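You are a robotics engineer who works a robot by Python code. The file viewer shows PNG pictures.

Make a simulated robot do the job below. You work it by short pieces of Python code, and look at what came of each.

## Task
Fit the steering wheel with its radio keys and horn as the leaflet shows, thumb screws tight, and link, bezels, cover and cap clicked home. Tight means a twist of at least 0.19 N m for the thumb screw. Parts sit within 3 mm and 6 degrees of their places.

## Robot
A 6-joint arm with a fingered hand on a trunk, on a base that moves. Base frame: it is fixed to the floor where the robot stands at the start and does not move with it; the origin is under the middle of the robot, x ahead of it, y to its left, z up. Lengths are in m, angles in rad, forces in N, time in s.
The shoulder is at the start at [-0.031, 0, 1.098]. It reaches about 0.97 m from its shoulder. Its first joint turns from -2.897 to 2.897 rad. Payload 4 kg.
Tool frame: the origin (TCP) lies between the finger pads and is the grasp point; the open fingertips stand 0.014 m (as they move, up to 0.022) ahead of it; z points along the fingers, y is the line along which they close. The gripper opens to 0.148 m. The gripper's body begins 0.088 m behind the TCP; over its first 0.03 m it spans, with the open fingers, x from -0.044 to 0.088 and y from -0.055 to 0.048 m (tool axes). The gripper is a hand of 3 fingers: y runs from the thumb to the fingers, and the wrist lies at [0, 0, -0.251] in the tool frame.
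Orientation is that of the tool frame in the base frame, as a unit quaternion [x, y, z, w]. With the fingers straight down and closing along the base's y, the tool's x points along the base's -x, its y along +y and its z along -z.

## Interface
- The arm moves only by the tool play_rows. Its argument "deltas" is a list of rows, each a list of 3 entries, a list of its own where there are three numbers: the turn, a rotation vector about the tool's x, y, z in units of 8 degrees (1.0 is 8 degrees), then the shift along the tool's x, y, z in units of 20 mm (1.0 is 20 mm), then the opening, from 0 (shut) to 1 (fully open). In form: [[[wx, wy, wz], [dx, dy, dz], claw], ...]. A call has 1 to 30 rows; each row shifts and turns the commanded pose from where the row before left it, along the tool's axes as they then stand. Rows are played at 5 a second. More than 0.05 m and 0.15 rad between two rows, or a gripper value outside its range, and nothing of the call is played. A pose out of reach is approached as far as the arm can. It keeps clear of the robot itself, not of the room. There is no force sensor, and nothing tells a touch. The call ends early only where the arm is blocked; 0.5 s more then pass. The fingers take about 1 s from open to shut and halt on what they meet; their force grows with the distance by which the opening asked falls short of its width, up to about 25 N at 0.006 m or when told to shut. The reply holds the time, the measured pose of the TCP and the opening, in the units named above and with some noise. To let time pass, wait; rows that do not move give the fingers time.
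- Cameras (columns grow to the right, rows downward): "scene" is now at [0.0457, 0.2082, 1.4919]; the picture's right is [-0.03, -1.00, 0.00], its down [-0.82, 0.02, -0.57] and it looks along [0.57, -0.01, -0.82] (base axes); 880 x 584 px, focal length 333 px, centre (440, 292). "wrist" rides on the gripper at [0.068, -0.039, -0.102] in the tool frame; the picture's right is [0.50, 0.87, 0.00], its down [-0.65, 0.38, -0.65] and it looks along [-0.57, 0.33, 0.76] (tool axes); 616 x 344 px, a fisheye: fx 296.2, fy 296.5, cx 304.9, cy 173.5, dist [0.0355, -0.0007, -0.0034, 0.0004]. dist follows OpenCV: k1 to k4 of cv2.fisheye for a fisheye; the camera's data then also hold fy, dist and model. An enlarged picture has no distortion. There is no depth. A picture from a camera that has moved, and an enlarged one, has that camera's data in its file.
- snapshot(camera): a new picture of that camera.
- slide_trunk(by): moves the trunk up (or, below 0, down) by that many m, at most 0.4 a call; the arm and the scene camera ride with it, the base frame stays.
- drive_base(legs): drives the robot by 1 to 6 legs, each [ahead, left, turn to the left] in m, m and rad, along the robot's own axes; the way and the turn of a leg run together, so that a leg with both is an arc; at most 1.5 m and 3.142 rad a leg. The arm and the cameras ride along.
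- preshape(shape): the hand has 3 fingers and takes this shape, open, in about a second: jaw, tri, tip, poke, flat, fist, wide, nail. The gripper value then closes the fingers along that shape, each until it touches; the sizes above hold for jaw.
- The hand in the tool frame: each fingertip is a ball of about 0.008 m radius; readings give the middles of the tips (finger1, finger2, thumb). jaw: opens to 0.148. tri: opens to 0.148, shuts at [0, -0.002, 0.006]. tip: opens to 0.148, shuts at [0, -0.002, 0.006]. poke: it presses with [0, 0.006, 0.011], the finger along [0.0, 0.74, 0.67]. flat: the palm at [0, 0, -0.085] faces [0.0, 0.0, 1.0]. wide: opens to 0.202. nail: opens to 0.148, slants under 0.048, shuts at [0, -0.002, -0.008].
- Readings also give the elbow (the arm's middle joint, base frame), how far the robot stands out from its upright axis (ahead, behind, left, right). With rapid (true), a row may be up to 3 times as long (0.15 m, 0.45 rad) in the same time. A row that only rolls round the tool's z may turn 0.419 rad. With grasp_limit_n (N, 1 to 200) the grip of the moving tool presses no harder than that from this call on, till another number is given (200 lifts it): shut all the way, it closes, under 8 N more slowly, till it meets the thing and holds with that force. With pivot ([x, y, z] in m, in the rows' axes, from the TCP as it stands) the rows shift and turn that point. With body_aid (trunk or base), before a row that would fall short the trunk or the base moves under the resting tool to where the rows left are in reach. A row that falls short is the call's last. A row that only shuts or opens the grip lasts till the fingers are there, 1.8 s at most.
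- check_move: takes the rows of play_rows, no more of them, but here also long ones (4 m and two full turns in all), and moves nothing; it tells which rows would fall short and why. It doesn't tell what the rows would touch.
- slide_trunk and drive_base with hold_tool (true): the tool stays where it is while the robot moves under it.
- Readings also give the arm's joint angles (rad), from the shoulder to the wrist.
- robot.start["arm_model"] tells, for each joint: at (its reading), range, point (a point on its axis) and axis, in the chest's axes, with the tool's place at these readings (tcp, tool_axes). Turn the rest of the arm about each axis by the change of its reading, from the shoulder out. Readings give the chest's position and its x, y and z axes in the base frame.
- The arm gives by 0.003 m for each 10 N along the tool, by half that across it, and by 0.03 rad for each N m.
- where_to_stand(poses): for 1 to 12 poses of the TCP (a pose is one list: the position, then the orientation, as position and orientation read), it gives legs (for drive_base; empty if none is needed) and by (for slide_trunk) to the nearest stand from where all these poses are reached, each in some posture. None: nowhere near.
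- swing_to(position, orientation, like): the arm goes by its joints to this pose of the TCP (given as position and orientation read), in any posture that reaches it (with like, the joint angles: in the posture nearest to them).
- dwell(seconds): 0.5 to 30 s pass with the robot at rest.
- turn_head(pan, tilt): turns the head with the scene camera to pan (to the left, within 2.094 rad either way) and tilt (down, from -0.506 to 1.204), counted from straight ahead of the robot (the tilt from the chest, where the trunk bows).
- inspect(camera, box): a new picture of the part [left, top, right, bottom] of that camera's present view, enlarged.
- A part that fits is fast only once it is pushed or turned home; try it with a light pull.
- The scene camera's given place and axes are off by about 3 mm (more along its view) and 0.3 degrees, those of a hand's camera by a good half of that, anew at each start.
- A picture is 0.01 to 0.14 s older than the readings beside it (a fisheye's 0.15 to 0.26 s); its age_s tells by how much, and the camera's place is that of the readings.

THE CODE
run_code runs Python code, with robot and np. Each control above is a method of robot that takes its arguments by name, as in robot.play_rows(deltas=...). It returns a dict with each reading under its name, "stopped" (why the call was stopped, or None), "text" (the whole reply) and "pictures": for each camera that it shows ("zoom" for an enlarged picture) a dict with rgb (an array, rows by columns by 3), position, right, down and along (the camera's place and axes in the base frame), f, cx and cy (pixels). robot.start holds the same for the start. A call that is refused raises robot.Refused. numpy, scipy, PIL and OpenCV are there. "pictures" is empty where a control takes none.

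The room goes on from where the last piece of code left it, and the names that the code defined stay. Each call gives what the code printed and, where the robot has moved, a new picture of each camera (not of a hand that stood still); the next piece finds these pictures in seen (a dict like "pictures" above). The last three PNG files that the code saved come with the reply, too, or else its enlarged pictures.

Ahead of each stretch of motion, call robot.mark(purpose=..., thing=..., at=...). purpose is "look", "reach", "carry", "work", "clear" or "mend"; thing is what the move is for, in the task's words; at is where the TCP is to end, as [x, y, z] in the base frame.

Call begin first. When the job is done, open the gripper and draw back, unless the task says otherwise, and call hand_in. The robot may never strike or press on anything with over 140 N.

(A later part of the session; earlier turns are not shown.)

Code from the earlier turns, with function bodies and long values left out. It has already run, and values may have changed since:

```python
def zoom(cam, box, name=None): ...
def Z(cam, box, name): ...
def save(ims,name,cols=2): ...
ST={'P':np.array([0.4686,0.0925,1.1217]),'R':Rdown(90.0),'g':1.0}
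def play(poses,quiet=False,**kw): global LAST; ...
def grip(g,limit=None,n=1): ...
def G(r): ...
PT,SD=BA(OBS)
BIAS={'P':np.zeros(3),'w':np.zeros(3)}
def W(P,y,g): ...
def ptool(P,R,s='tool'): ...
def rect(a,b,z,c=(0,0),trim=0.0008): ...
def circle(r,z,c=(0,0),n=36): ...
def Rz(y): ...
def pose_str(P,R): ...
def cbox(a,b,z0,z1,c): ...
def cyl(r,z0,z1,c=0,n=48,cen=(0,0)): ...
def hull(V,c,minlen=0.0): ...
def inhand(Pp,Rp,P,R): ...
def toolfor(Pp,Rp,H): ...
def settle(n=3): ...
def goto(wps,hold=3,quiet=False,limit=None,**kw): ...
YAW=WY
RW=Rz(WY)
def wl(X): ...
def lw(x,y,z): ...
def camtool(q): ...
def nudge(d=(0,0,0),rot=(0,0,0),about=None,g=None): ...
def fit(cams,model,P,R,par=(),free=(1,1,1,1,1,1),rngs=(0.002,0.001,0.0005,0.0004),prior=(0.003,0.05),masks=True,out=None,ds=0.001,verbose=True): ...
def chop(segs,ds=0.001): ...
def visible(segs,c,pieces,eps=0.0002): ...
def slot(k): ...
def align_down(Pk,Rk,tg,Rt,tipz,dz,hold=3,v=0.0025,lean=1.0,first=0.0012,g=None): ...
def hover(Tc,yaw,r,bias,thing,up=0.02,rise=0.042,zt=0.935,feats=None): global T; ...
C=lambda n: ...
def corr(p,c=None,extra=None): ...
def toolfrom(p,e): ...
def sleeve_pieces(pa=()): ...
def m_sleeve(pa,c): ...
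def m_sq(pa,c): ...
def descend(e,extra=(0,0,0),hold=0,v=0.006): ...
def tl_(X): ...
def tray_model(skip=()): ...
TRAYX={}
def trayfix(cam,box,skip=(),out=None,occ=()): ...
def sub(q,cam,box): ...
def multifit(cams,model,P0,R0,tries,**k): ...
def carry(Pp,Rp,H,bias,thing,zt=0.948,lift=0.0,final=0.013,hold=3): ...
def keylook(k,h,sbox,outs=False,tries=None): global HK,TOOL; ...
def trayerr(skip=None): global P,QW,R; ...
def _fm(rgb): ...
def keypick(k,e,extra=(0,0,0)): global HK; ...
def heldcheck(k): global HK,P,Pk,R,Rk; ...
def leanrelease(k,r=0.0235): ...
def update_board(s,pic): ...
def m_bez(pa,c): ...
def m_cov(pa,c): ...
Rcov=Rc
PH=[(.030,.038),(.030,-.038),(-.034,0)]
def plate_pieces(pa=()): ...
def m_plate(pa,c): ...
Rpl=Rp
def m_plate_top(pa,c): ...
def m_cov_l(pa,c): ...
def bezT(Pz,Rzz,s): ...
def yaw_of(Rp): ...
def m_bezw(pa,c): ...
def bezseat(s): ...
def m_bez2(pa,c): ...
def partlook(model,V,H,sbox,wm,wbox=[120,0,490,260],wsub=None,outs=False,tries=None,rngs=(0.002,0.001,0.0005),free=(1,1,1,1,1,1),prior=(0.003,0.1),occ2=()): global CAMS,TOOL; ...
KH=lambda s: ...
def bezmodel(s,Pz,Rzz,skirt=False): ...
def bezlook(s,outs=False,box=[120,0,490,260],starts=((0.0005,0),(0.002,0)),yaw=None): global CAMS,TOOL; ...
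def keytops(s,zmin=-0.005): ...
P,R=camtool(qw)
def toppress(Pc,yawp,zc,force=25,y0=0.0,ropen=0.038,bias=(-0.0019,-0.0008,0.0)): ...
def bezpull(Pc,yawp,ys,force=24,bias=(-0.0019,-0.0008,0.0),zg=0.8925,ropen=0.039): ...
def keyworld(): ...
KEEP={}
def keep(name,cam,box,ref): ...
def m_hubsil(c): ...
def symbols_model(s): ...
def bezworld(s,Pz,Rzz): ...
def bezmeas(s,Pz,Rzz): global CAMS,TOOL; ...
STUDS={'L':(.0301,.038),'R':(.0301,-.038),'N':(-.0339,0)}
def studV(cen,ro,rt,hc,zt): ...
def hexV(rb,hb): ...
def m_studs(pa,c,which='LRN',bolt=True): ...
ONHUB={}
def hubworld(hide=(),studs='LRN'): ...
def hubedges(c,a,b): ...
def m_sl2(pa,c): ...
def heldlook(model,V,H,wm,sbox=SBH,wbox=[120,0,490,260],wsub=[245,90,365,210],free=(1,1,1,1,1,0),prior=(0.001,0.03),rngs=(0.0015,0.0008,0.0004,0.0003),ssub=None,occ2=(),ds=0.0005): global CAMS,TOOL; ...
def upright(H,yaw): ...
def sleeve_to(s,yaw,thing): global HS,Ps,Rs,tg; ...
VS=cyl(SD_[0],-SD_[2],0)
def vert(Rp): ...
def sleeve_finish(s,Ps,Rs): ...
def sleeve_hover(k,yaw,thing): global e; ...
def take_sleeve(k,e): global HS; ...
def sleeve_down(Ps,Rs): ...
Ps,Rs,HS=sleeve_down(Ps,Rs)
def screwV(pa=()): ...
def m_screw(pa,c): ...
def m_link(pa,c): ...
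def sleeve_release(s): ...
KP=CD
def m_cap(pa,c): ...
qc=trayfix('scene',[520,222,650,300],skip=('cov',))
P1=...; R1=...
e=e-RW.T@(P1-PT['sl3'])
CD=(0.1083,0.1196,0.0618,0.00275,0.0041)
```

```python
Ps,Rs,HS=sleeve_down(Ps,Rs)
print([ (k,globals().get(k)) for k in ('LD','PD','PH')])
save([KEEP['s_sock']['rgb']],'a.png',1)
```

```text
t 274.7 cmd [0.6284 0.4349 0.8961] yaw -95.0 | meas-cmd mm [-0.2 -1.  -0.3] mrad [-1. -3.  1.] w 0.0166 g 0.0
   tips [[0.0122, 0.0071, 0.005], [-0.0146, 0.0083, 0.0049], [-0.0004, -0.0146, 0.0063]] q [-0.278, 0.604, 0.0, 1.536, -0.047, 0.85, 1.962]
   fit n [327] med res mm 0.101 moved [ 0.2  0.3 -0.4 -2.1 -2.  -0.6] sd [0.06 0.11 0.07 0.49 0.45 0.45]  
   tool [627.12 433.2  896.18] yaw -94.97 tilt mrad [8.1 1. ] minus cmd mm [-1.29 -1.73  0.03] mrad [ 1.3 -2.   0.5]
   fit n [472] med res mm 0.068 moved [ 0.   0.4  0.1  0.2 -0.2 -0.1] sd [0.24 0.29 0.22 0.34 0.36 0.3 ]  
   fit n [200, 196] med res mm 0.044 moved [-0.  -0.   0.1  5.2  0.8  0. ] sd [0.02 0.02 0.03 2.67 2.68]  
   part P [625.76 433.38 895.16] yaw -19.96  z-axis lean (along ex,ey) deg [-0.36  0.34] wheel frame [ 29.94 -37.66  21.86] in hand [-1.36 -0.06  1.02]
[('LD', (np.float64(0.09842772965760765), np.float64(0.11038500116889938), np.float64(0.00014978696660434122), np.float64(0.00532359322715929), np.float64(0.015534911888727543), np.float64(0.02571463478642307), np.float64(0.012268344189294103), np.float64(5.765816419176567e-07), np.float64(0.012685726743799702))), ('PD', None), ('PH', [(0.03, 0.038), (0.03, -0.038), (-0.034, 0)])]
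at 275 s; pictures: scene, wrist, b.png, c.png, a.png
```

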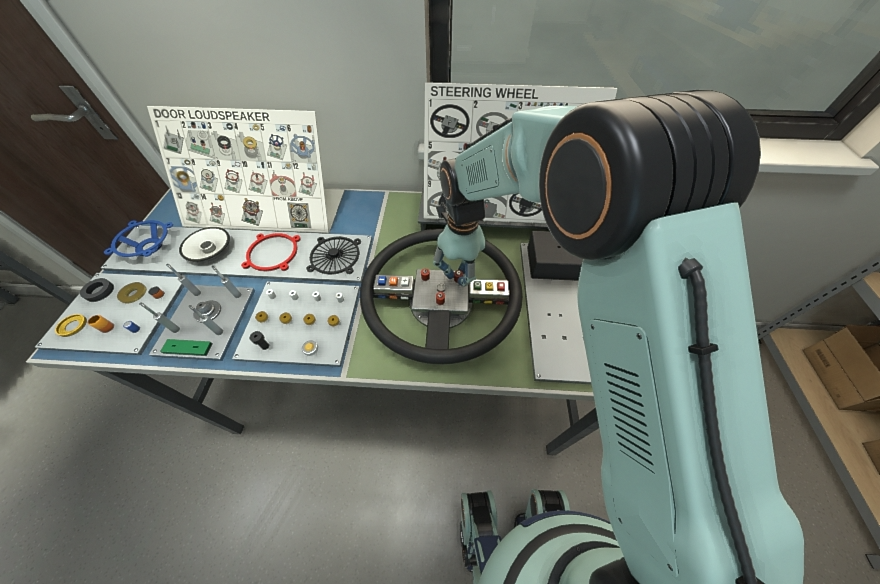

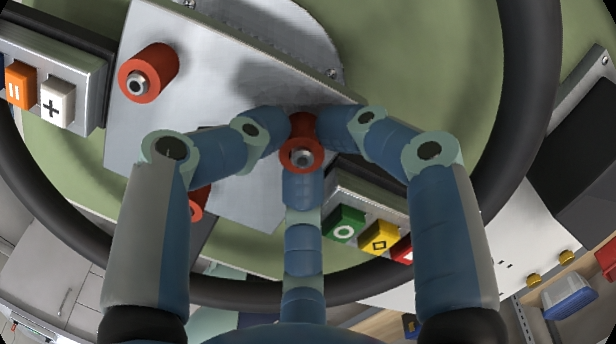

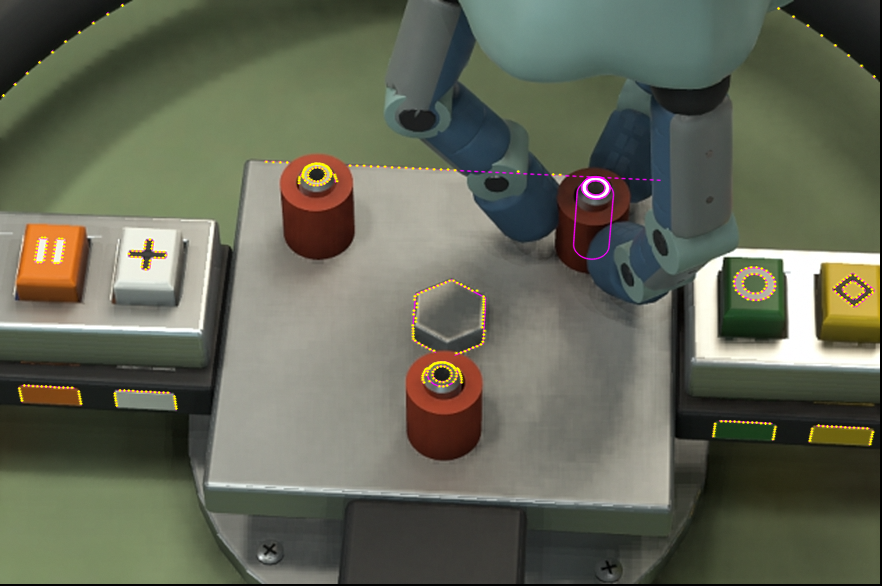

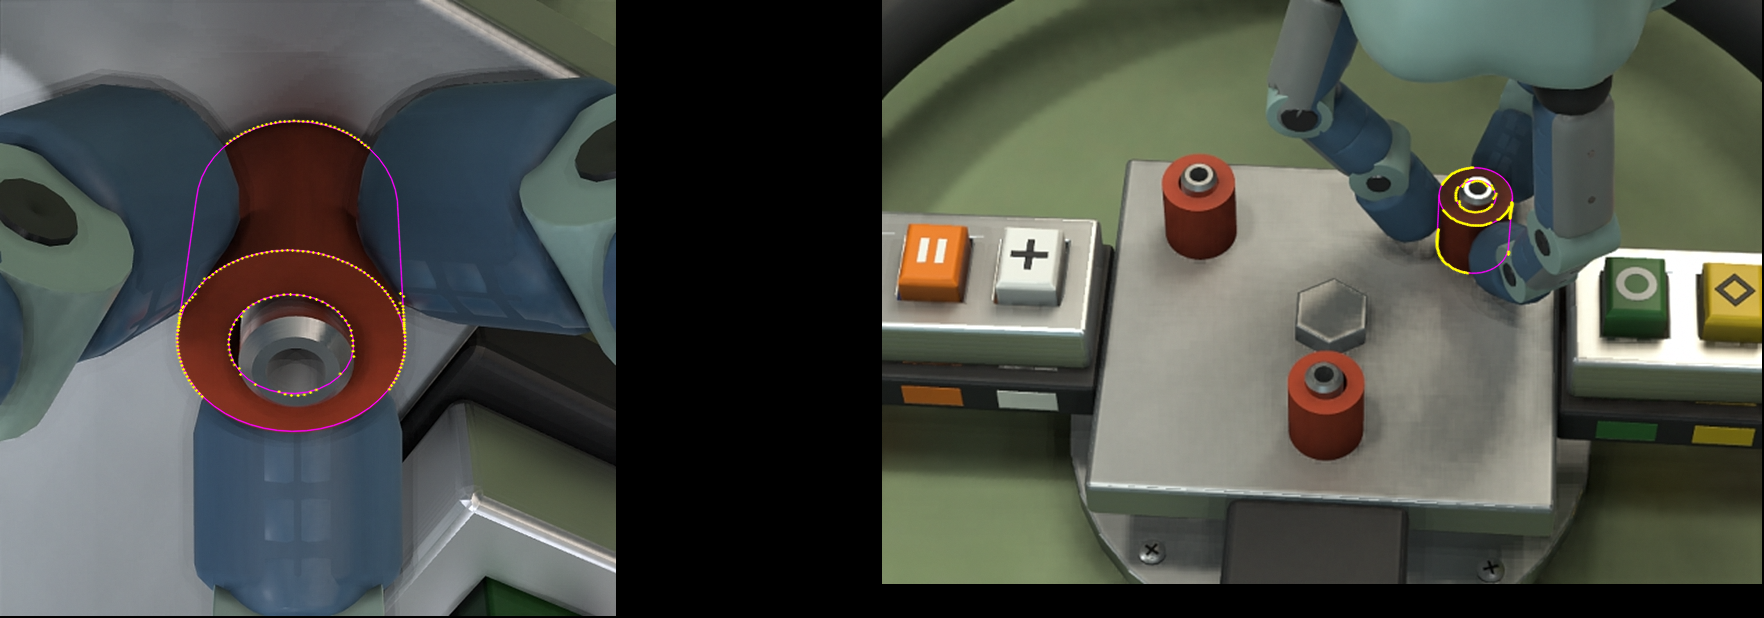

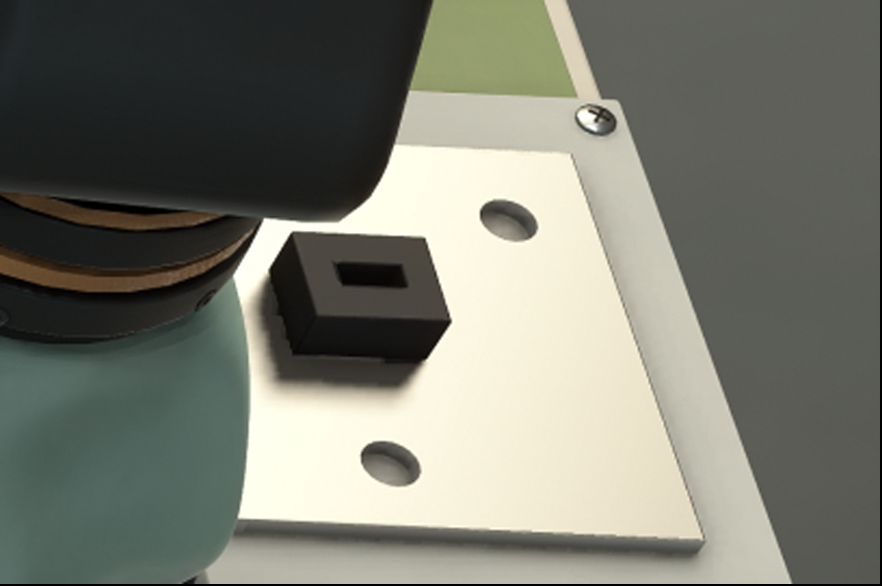

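```python
SK=(0.022,0.026,0.012,0.0,0.0065,0.013)
def sockV(pa=()):
    a,b,h,ox,sa,sb=pa if len(pa) else SK
    return cbox(a,b,0,h,0.0001)+[ox,0,0]
def m_sock(pa,c):
    a,b,h,ox,sa,sb=pa if len(pa) else SK
    return [s for s in hull(sockV(pa),c,0.002) if max(s[0][2],s[1][2])>0.001]+rect(sa,sb,h,(ox,0))
cams=[KEEP['s_sock'],KEEP['s_cov'],C('A_trayF'),C('B_trayF')]
Ppl,Rpl,_=fit(cams[:2],m_plate_top,PT['plate'],Rpl,free=(1,1,0,0,0,1),rngs=(0.001,0.0005)); print(pose_str(Ppl,Rpl))
P1,R1,pa=fit(cams,m_sock,Ppl,Rpl,par=SK,free=(0,0,0,0,0,0),rngs=(0.002,0.001,0.0005),out='a.png',ds=0.0005)
```

```text
fit n [294, 371] med res mm 0.050 moved [ 0.2 -0.1  0.   0.   0.   0.4] sd [0.02 0.02 0.49]  
P [689.76  45.57 836.  ] yaw -4.93  z-axis lean (along ex,ey) deg [0. 0.]
   fit n [201, 201, 201, 201] med res mm 0.079 moved [0. 0. 0. 0. 0. 0.] sd [0.07 0.04 0.04 0.04 0.06 0.09] par [21.07 25.62 12.27  2.79  5.78 12.75]
at 275 s; pictures: a.png
```

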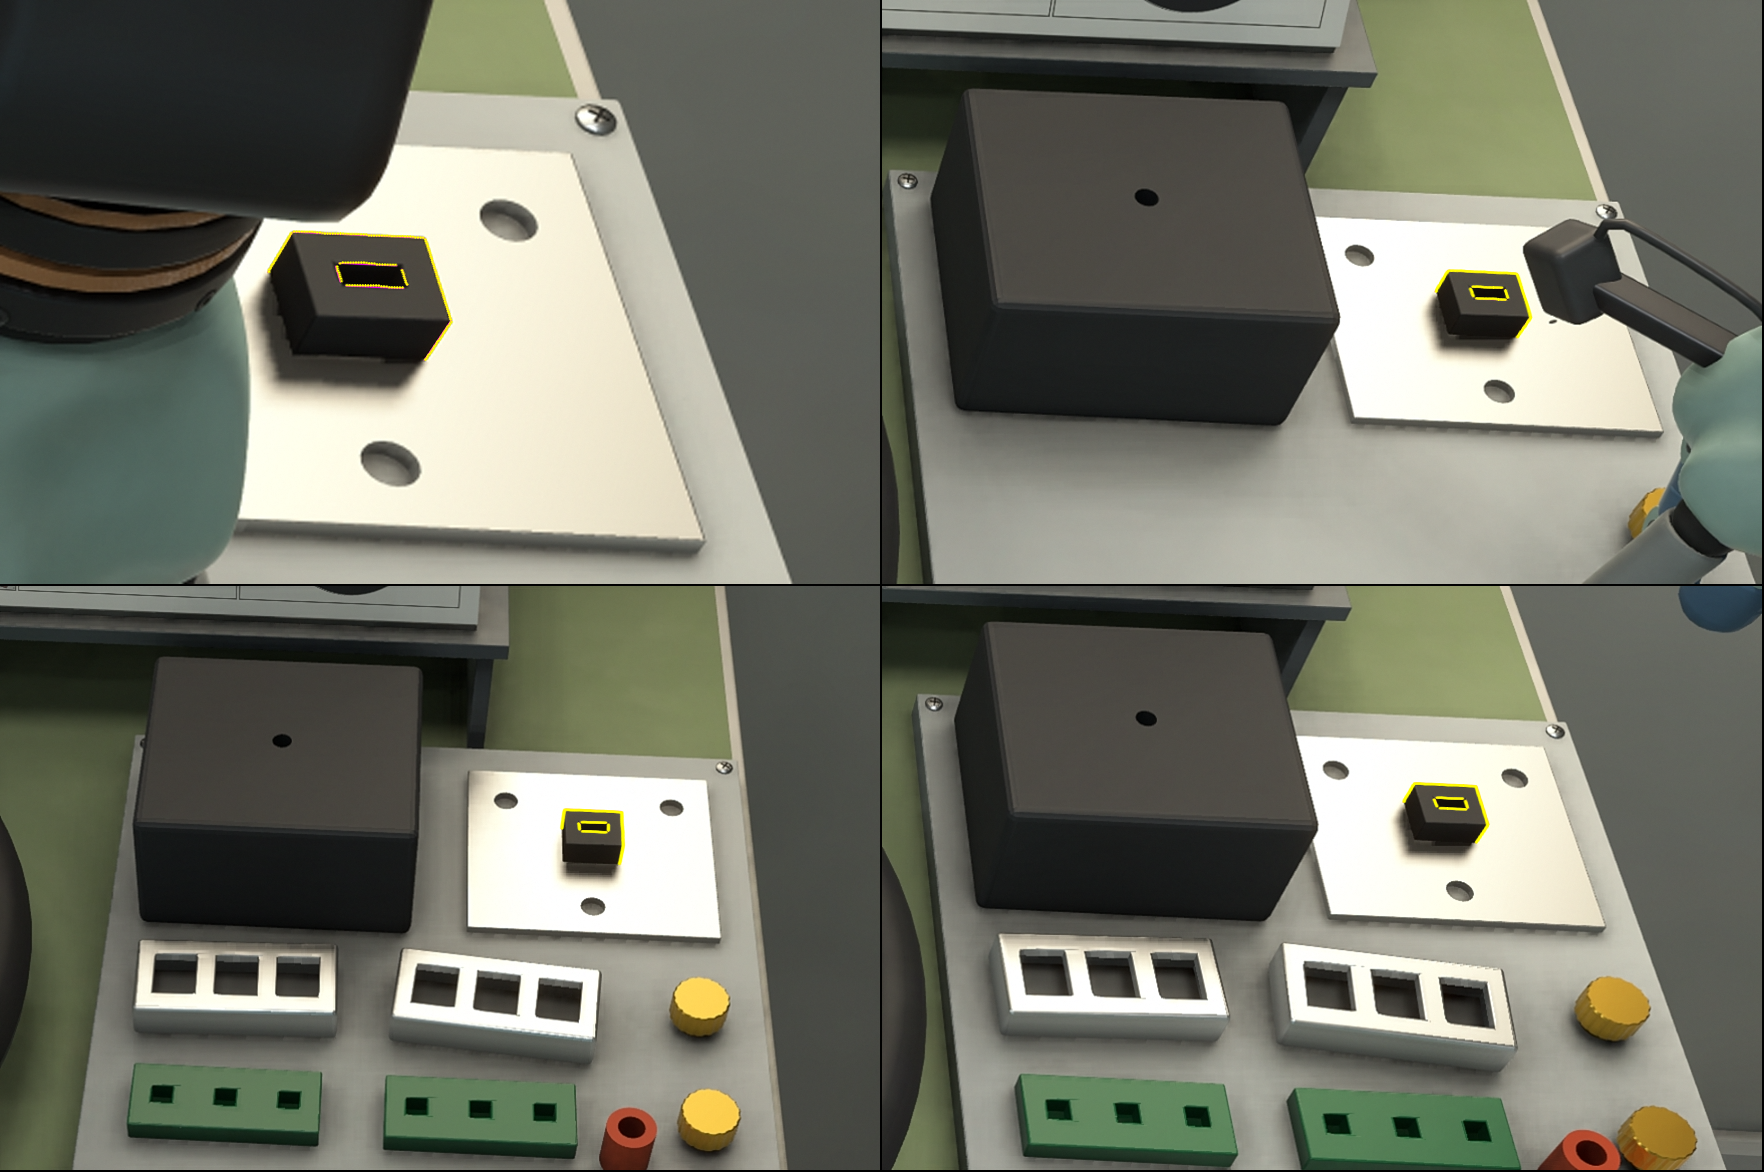

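```python
SK=tuple(pa); PT['plate']=Ppl; TRAYX['plate']=(Ppl,m_plate_top)
sleeve_release('R')
Tc=np.r_[(Ppl+Rpl@[SK[3],0.0025,0])[:2],0.8533]
e=hover(Tc,-94.9,0.029,(-0.0013,-0.002,0.0003),'horn plate',up=0.016,rise=0.032,zt=0.937)
def m_plate(pa,c):
    Vs=sockV(); return visible(chop(m_plate_top((),c),0.0015),c,[Vs])+m_sock((),c)
qs=trayfix('scene',[525,235,670,330])
P1,R1,pa=fit([QW,qs],lambda pa,c:m_sock(pa,c),Ppl,Rpl,par=SK,free=(0,0,0,0,0,0),rngs=(0.002,0.001,0.0005),out='c.png',ds=0.0005)
QW=trayfix('wrist',[100,0,520,270],out='a.png')
```

```text
t 275.7 cmd [0.6284 0.4349 0.8961] yaw -95.0 | meas-cmd mm [-0.3 -1.  -0.5] mrad [-1. -3.  1.] w 0.0316 g 0.216
   tips [[0.0202, 0.0119, 0.0058], [-0.0209, 0.0119, 0.0064], [-0.0003, -0.0248, 0.0057]] q [-0.278, 0.604, 0.0, 1.536, -0.047, 0.85, 1.962]
t 279.6 cmd [0.6941 0.0498 0.869 ] yaw -94.9 | meas-cmd mm [-0.1 -0.6 -0.6] mrad [ 4. -0. -1.] w 0.0412 g 0.284
   tips [[0.0251, 0.0135, 0.0053], [-0.0255, 0.0146, 0.0062], [-0.0002, -0.0294, 0.0064]] q [0.367, 0.874, 0.0, 1.08, 0.068, 1.042, 1.26]
   fit n [707] med res mm 0.127 moved [-0.4 -0.6  0.5 -0.  -1.7 -0.6] sd [0.04 0.1  0.07 0.67 0.28 0.17]  
   tool [692.69  48.38 868.75] yaw -94.89 tilt mrad [1.7 1.8] minus cmd mm [-1.36 -1.44 -0.25] mrad [1.7 1.8 0.2]
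err [-0.11  0.55 15.45]
   fit n [844] med res mm 0.069 moved [-0.   0.  -0.4  0.  -0.1  0.8] sd [0.2  0.19 0.21 0.24 0.25 0.18]  
   fit n [177, 195] med res mm 0.074 moved [0. 0. 0. 0. 0. 0.] sd [0.08 0.06 0.04 0.03 0.11 0.15] par [21.34 25.45 12.21  2.84  5.5  12.76]
   fit n [709] med res mm 0.129 moved [-0.4 -0.6  0.5 -0.1 -1.8 -0.6] sd [0.04 0.1  0.07 0.66 0.28 0.17]
at 280 s; pictures: scene, wrist, c.png, a.png
```

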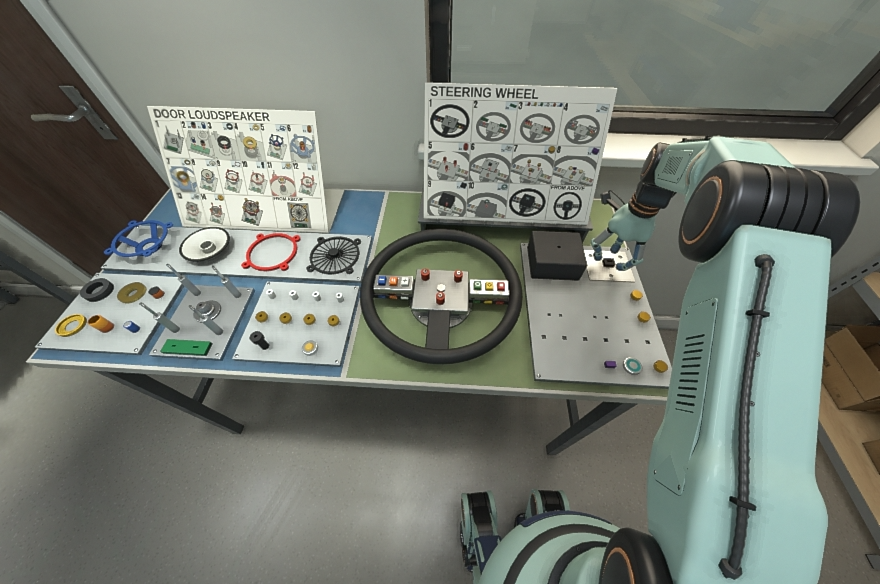

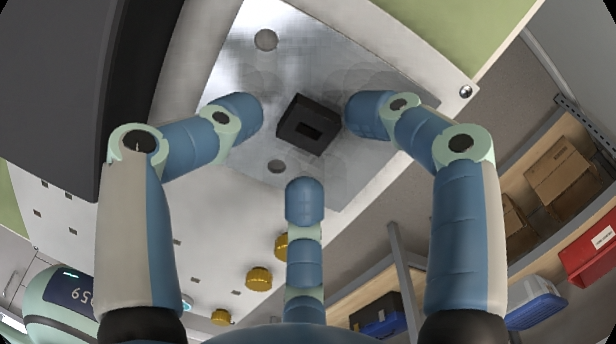

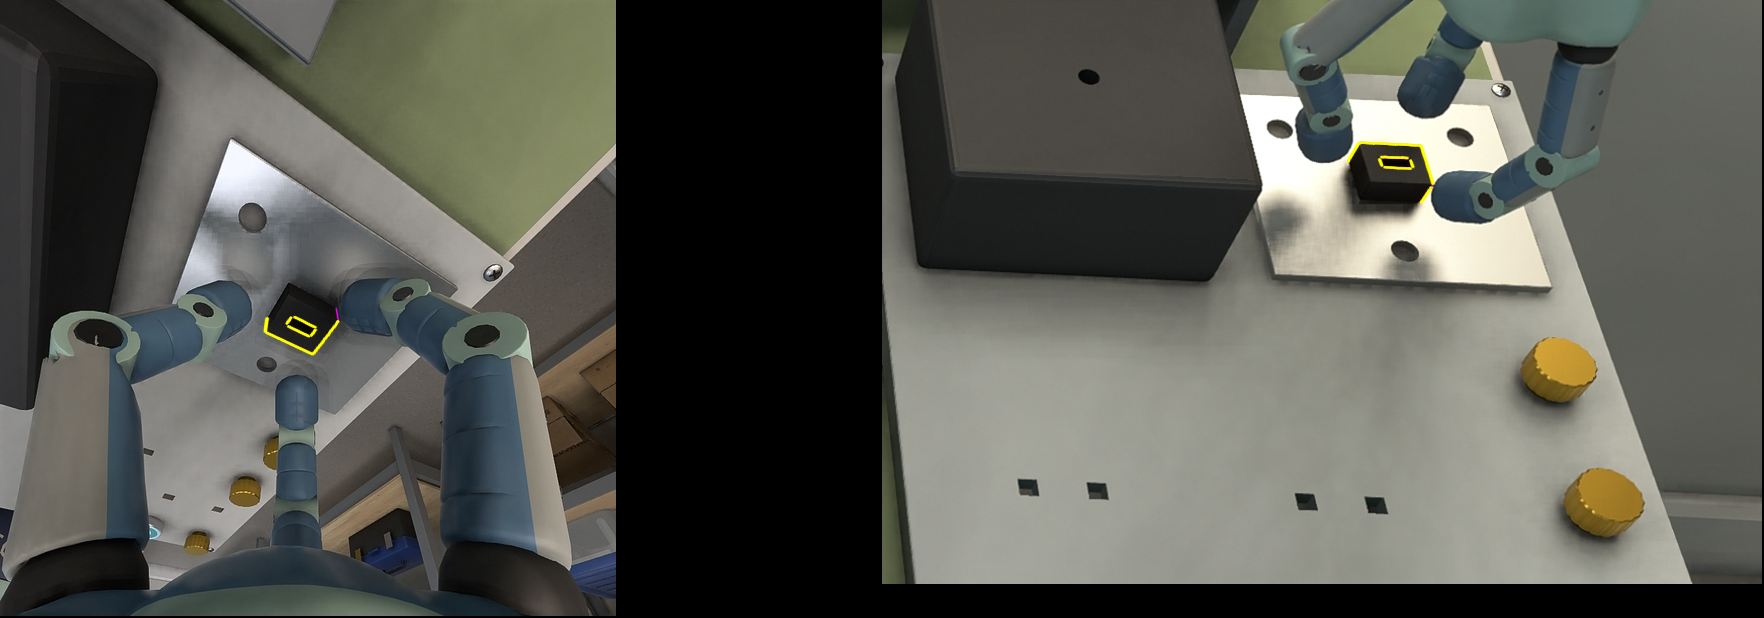

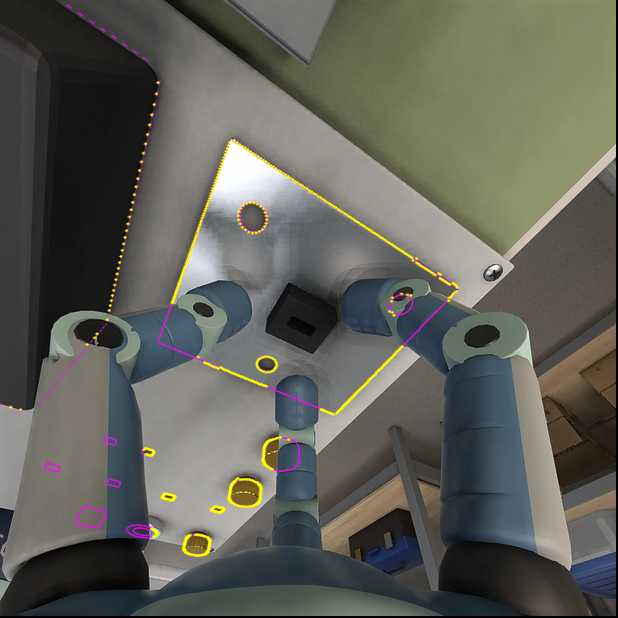

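```python
descend(e,hold=2)
grip(0,limit=12); play(settle(4))
e=trayerr(('plate',))
qs=trayfix('scene',[525,235,670,330],skip=('plate',))
P1,R1,_=fit([QW,qs],m_plate,Ppl,Rpl,rngs=(0.002,0.001,0.0005),out='c.png'); print(pose_str(P1,R1)); HP=inhand(P1,R1,P,R); print(HP[0])
Z('wrist',[225,60,385,220],'a')
```

```text
t 282.6 cmd [0.6941 0.0493 0.8536] yaw -94.9 | meas-cmd mm [-0.6 -1.9 -1.1] mrad [ 2. -0. -1.] w 0.0215 g 0
   tips [[0.0167, 0.0081, 0.0046], [-0.0155, 0.0074, 0.0051], [0.0001, -0.0162, 0.0048]] q [0.367, 0.897, 0.0, 1.086, 0.068, 1.016, 1.257]
t 283.6 cmd [0.6941 0.0493 0.8536] yaw -94.9 | meas-cmd mm [-0.6 -1.9 -1. ] mrad [ 2. -0. -1.] w 0.0215 g 0
   tips [[0.0167, 0.0081, 0.0046], [-0.0155, 0.0074, 0.0051], [0.0001, -0.0162, 0.0048]] q [0.367, 0.897, 0.0, 1.086, 0.068, 1.016, 1.257]
   fit n [381] med res mm 0.114 moved [ 0.1  1.3 -0.1 -0.4  0.1  1.3] sd [0.08 0.1  0.13 0.43 0.42 0.32]  
   tool [691.88  47.28 853.2 ] yaw -94.94 tilt mrad [2.4 0.4] minus cmd mm [-2.23 -1.98 -0.35] mrad [ 2.4  0.4 -0.7]
err [-0.82 -0.61 -0.1 ]
   fit n [484] med res mm 0.081 moved [ 0.1  0.1 -0.3 -0.   0.1  0.8] sd [0.26 0.25 0.23 0.29 0.33 0.23]  
   fit n [301, 361] med res mm 0.136 moved [-0.8 -1.2  0.4  4.   0.2 -7.8] sd [0.02 0.03 0.03 0.74 0.76 0.61]  
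P [688.91  44.34 836.37] yaw -5.38  z-axis lean (along ex,ey) deg [ 0.03 -0.23]
[-0.0027  0.0032  0.0168]
at 284 s; pictures: scene, wrist, c.png, a.png
```

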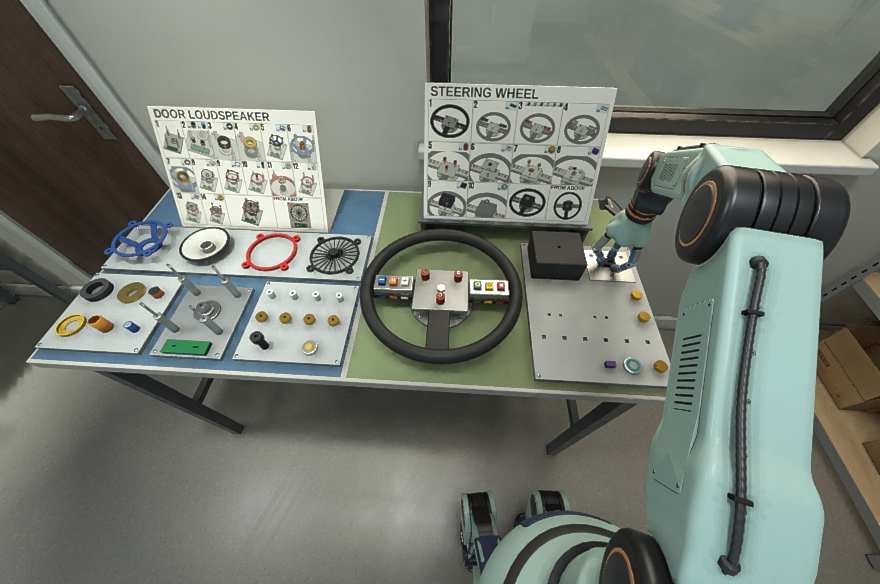

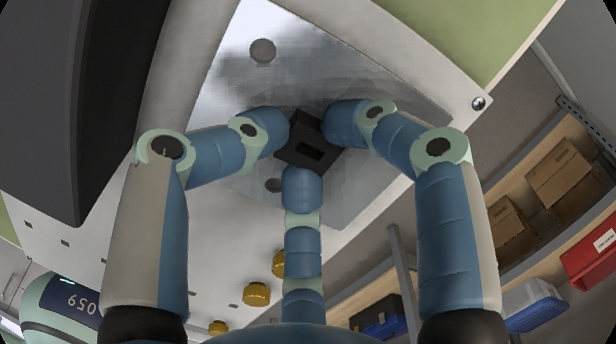

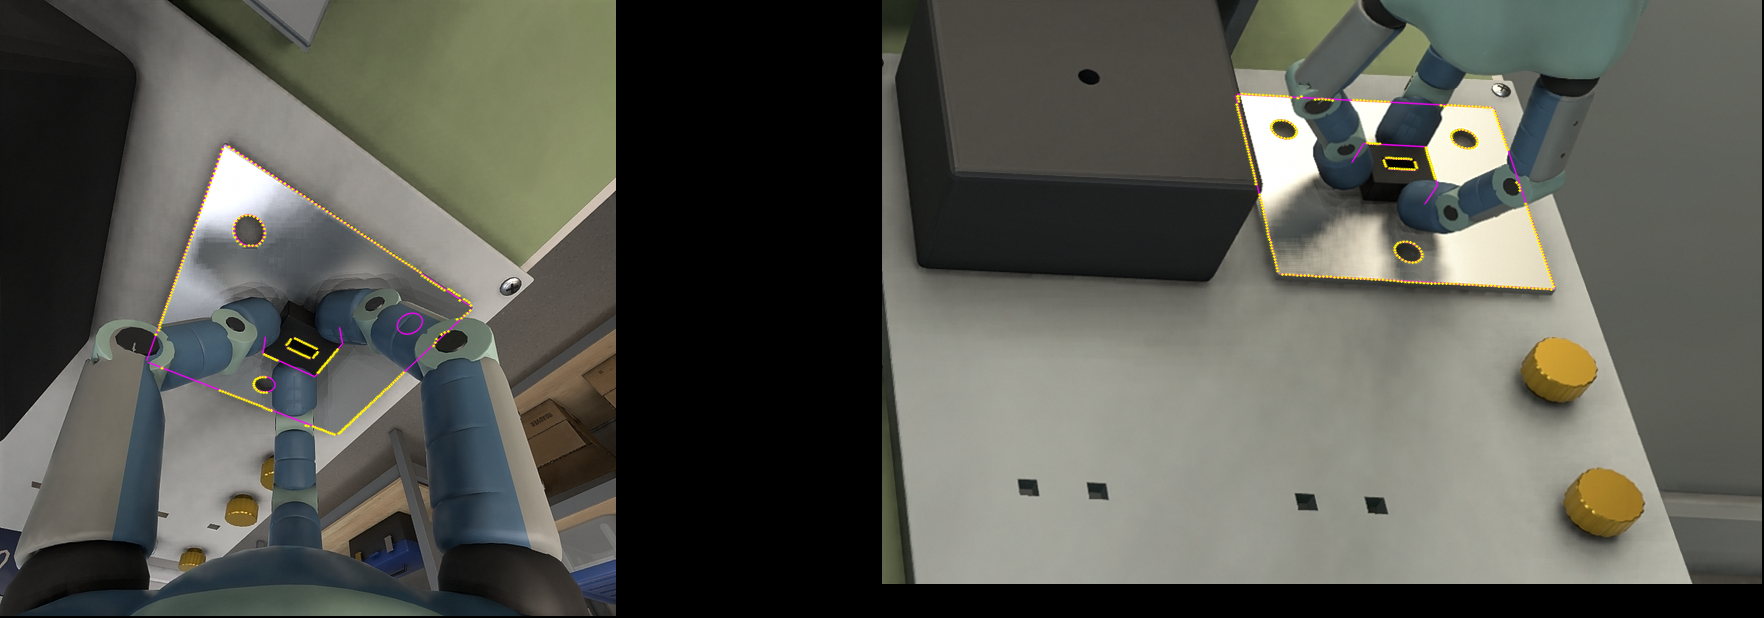

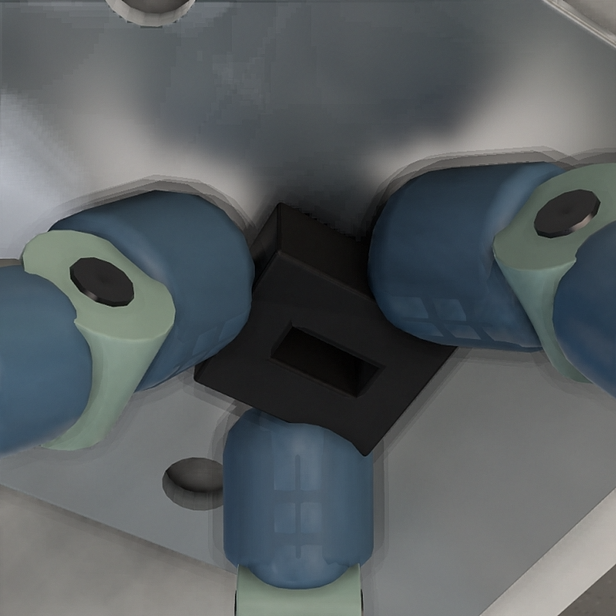

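```python
robot.mark(purpose='carry',thing='horn plate',at=lw(0.003,0.003,0.043).tolist())
ps=[nudge((0,0,z)) for z in (0.0015,0.004,0.008,0.013,0.018)]
play(ps+[ps[-1]]*3)
del TRAYX['plate']
VP=cbox(0.0984,0.1104,-0.004,0,0.0001)
qw=corr(zoom('wrist',[100,0,520,270])); P,R=camtool(qw); occ=[VP@(R@HP[1]).T+P+R@HP[0]]
QW=trayfix('wrist',[100,0,520,270],occ=occ); P,R=camtool(QW); ptool(P,R)
qs=trayfix('scene',[525,235,670,330],occ=occ)
P1,R1,_=fit([QW,qs],m_plate,P+R@HP[0],R@HP[1],rngs=(0.003,0.002,0.001,0.0005),out='c.png'); print(pose_str(P1,R1)); HP=inhand(P1,R1,P,R); print(HP[0])
```

```text
t 285.6 cmd [0.6941 0.0493 0.8716] yaw -94.9 | meas-cmd mm [ 1.2 -0.6  0.6] mrad [ 4. -0. -1.] w 0.0218 g 0
   tips [[0.0161, 0.0089, 0.0051], [-0.0158, 0.0088, 0.0046], [-0.0005, -0.0148, 0.0045]] q [0.368, 0.871, 0.0, 1.08, 0.068, 1.047, 1.258]
   fit n [356] med res mm 0.116 moved [ 0.3  1.   0.2 -0.6  0.4  1.8] sd [0.09 0.11 0.15 0.53 0.48 0.3 ]  
   tool [692.36  47.19 871.37] yaw -94.99 tilt mrad [ 2.8 -0.5] minus cmd mm [-1.75 -2.08 -0.18] mrad [ 2.8 -0.5 -1.6]
   fit n [484] med res mm 0.088 moved [ 0.1  0.1 -0.3  0.   0.2  0.7] sd [0.26 0.25 0.23 0.3  0.33 0.23]  
   fit n [295, 359] med res mm 0.107 moved [-0.1 -0.7  0.5 31.  15.1 -1.6] sd [0.03 0.03 0.04 0.6  0.69 0.65]  
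P [689.34  43.6  855.07] yaw -5.51  z-axis lean (along ex,ey) deg [ 1.   -1.95]
[-0.0027  0.0039  0.0163]
at 286 s; pictures: scene, wrist, c.png
```

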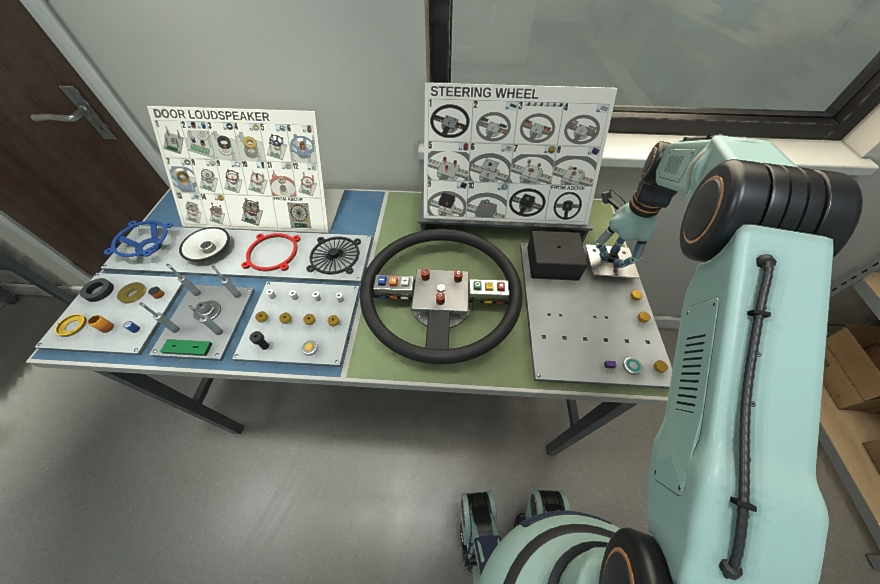

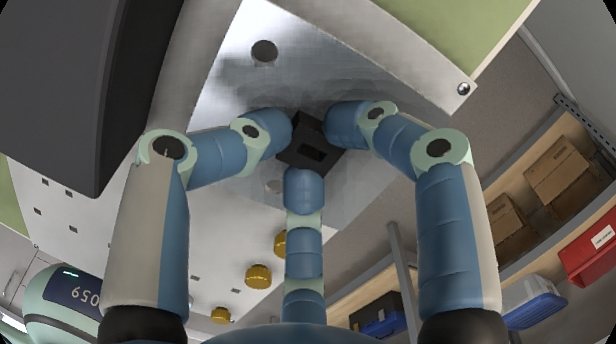

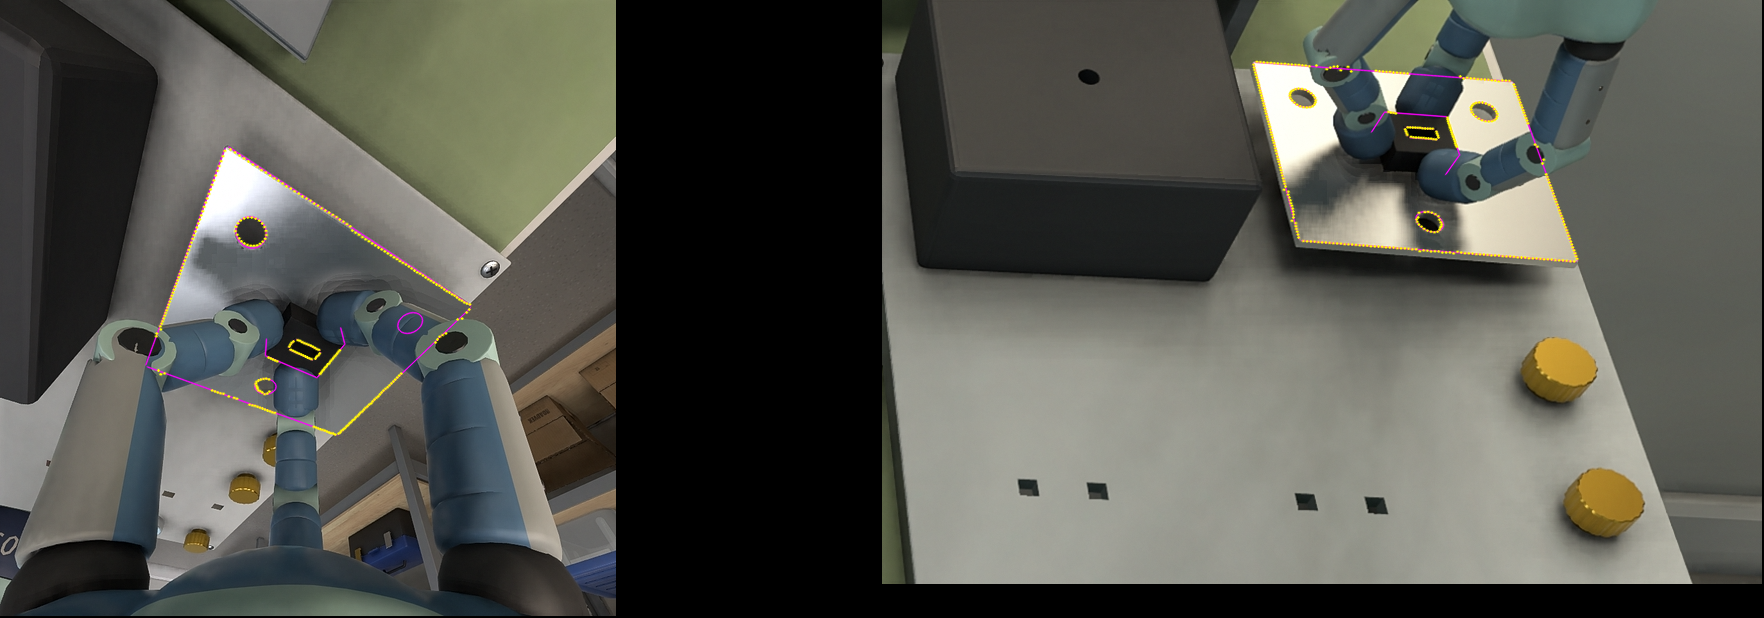

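```python
tg=lw(0,0,0.026)
Pt,Rt=toolfor(tg+[0,0,0.009],Rz(YAW),HP); BIAS['P']=np.array([-0.0014,-0.0012,0.0]); BIAS['w']=np.array([0.003,0.001,0])
d=Pt-ST['P']; d[2]=0; d/=np.linalg.norm(d)
goto([(np.r_[ST['P'][:2],0.942],ST['R'],0),W(np.r_[(Pt-0.003*d)[:2],0.942],Rt,0),W(Pt,Rt,0)],v=0.032,vstart=0.006,blend=0.018,vend=0.003,acc=0.006)
Ppl,Rpl,HP=heldlook(m_plate,VP,HP,hubworld(),sbox=[380,240,500,330],wsub=None,free=(1,1,1,1,1,1),prior=(0.003,0.1),rngs=(0.002,0.001,0.0005,0.0004),ds=0.001)
```

```text
t 290.8 cmd [0.6033 0.4789 0.9245] yaw -94.4 | meas-cmd mm [-1.5 -0.3 -0.5] mrad [ 1.  3. -4.] w 0.0217 g 0.0
   tips [[0.0163, 0.0104, 0.0059], [-0.0158, 0.0088, 0.0046], [0.0001, -0.0146, 0.0052]] q [-0.389, 0.545, 0.0, 1.567, -0.119, 0.892, 2.11]
   fit n [156] med res mm 0.065 moved [-0.1  0.7 -0.1 -1.3 -2.2  0. ] sd [0.1  0.17 0.14 0.7  0.64 0.68]  
   tool [601.23 477.22 923.89] yaw -94.51 tilt mrad [-30.2 -10.3] minus cmd mm [-2.05 -1.64 -0.61] mrad [ 5.4  5.8 -2.4]
   fit n [425] med res mm 0.078 moved [ 0.1  0.6  0.1  0.  -0.1 -0.2] sd [0.21 0.27 0.2  0.31 0.35 0.27]  
   fit n [310, 326] med res mm 0.115 moved [ -0.4  -0.5  -0.6 -21.1   2.1 -14.4] sd [0.03 0.02 0.04 1.04 0.78 0.57]  
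   part P [597.99 472.59 907.12] yaw -5.87  z-axis lean (along ex,ey) deg [0.31 1.1 ] wheel frame [-1.08 -0.97 33.82] in hand [-3.08  4.38 16.87]
at 291 s; pictures: scene, wrist, a.png, b.png, c.png
```

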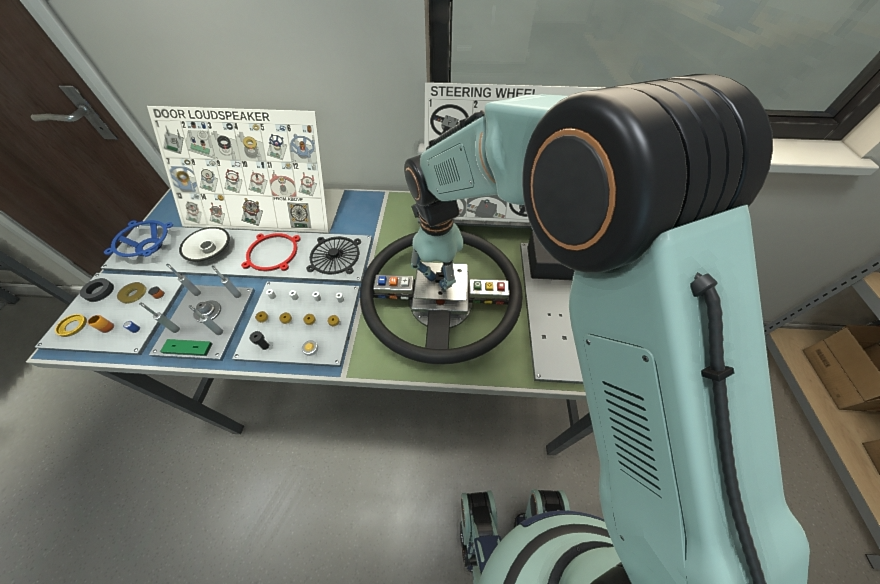

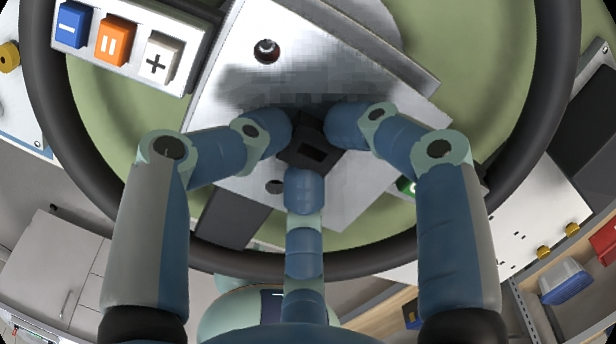

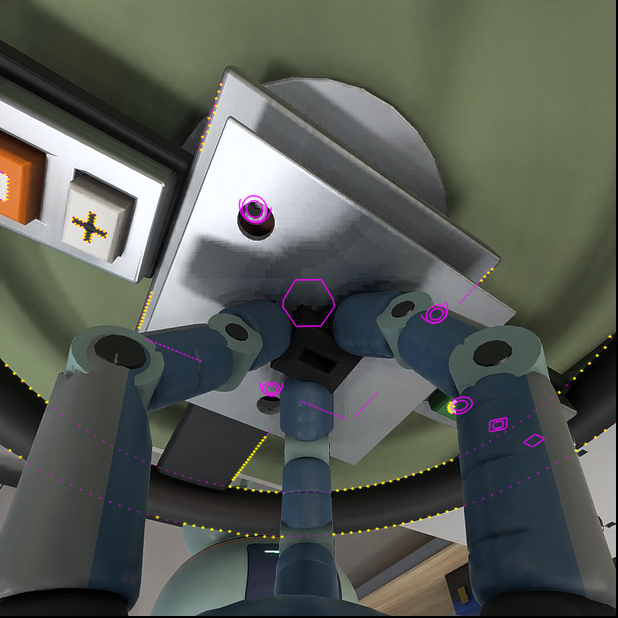

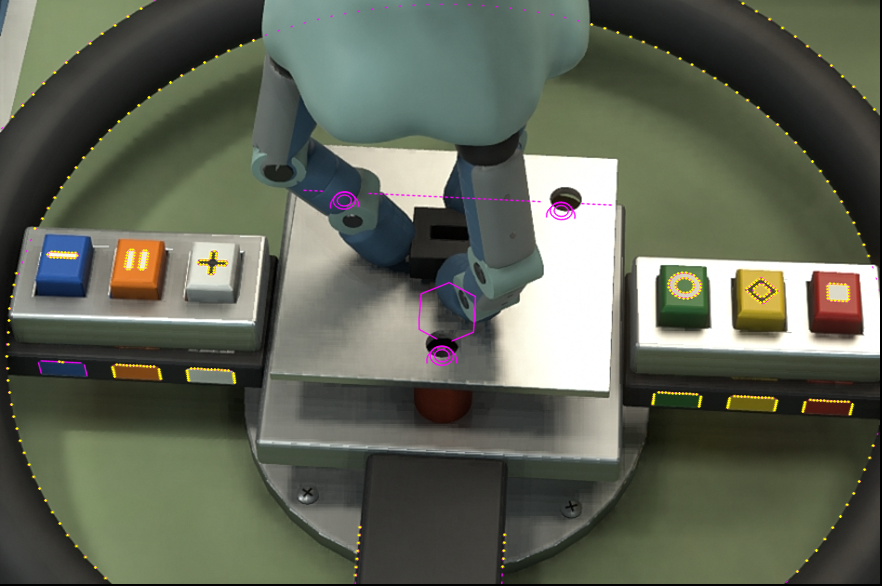

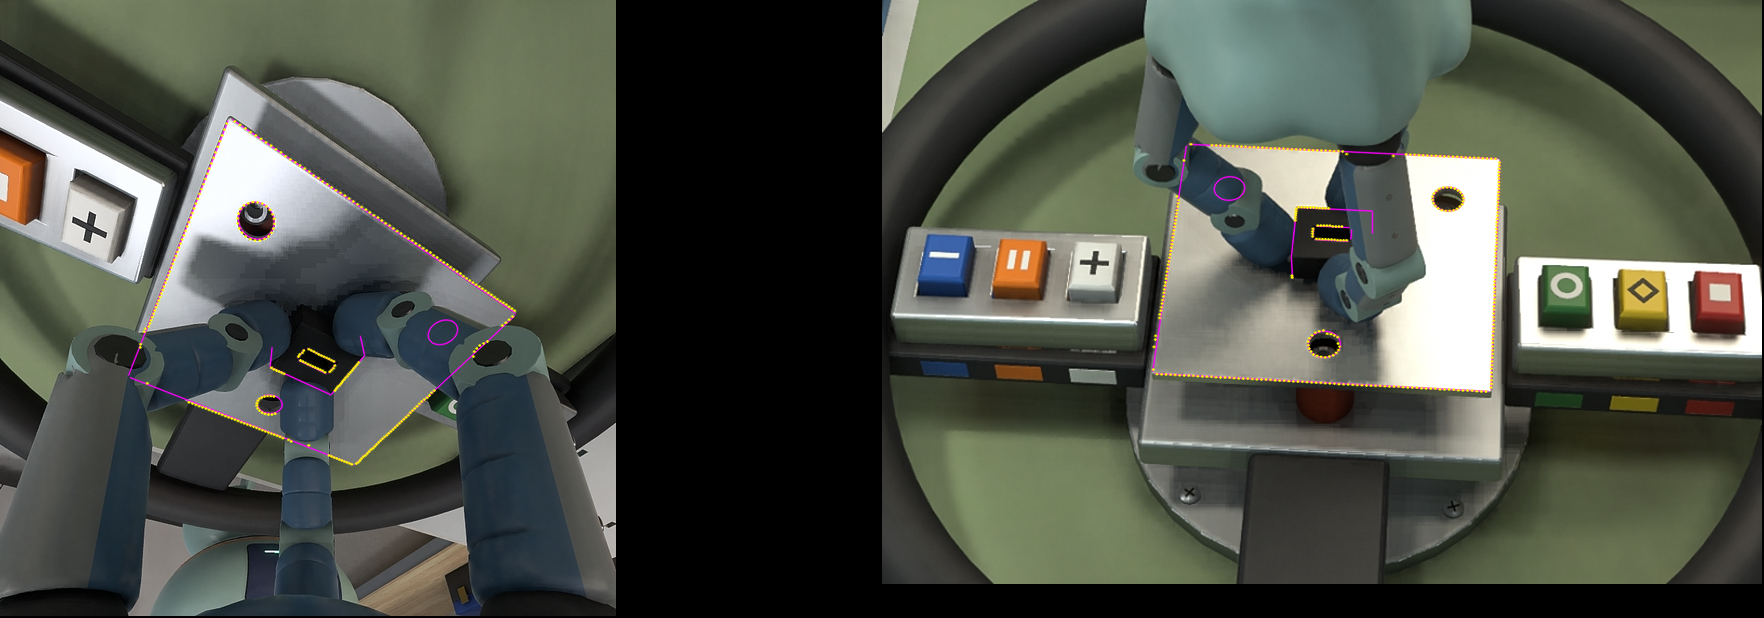

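```python
align_down(Ppl,Rpl,tg,Rz(YAW),-0.004,0.0038,lean=1.0,first=0.001,v=0.0015)
Ppl,Rpl,HP=heldlook(m_plate,VP,HP,hubworld(),sbox=[380,240,500,330],wsub=None,free=(1,1,1,1,1,1),prior=(0.003,0.1),rngs=(0.002,0.001,0.0005,0.0004),ds=0.001)
for k,cc in zip('LRN',PH): print(k,((wl(Ppl+Rpl@[*cc,-0.004])-[*STUDS[k],0.0255])*1e3).round(2))
```

```text
t 292.1 cmd [0.6042 0.4795 0.9208] yaw -93.4 | meas-cmd mm [-0.6 -1.3  0.2] mrad [-6.  0. -1.] w 0.0217 g 0.0
   tips [[0.0163, 0.0104, 0.0059], [-0.016, 0.0097, 0.0049], [0.0001, -0.0146, 0.0052]] q [-0.387, 0.546, 0.0, 1.576, -0.115, 0.867, 2.089]
   fit n [157] med res mm 0.069 moved [ 0.5  1.3 -0.5 -0.6 -2.8  0.2] sd [0.1  0.16 0.13 0.69 0.6  0.64]  
   tool [602.51 477.95 920.36] yaw -93.53 tilt mrad [-20.8 -19.8] minus cmd mm [-1.71 -1.54 -0.49] mrad [-4.3  3.8 -1.9]
   fit n [432] med res mm 0.079 moved [ 0.1  0.6  0.  -0.  -0.1 -0.2] sd [0.21 0.27 0.2  0.31 0.35 0.27]  
   fit n [311, 349] med res mm 0.137 moved [ 0.1 -0.1  0.1  5.3  4.7  7.5] sd [0.03 0.02 0.04 1.11 0.94 0.59]  
   part P [599.59 473.32 903.63] yaw -4.45  z-axis lean (along ex,ey) deg [0.12 0.25] wheel frame [ 0.45 -0.1  30.33] in hand [-2.98  4.48 16.77]
L [0.04 0.11 0.6 ]
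R [0.64 0.12 0.94]
N [ 0.35 -0.39  0.91]
at 292 s; pictures: scene, wrist, a.png, b.png, c.png
```

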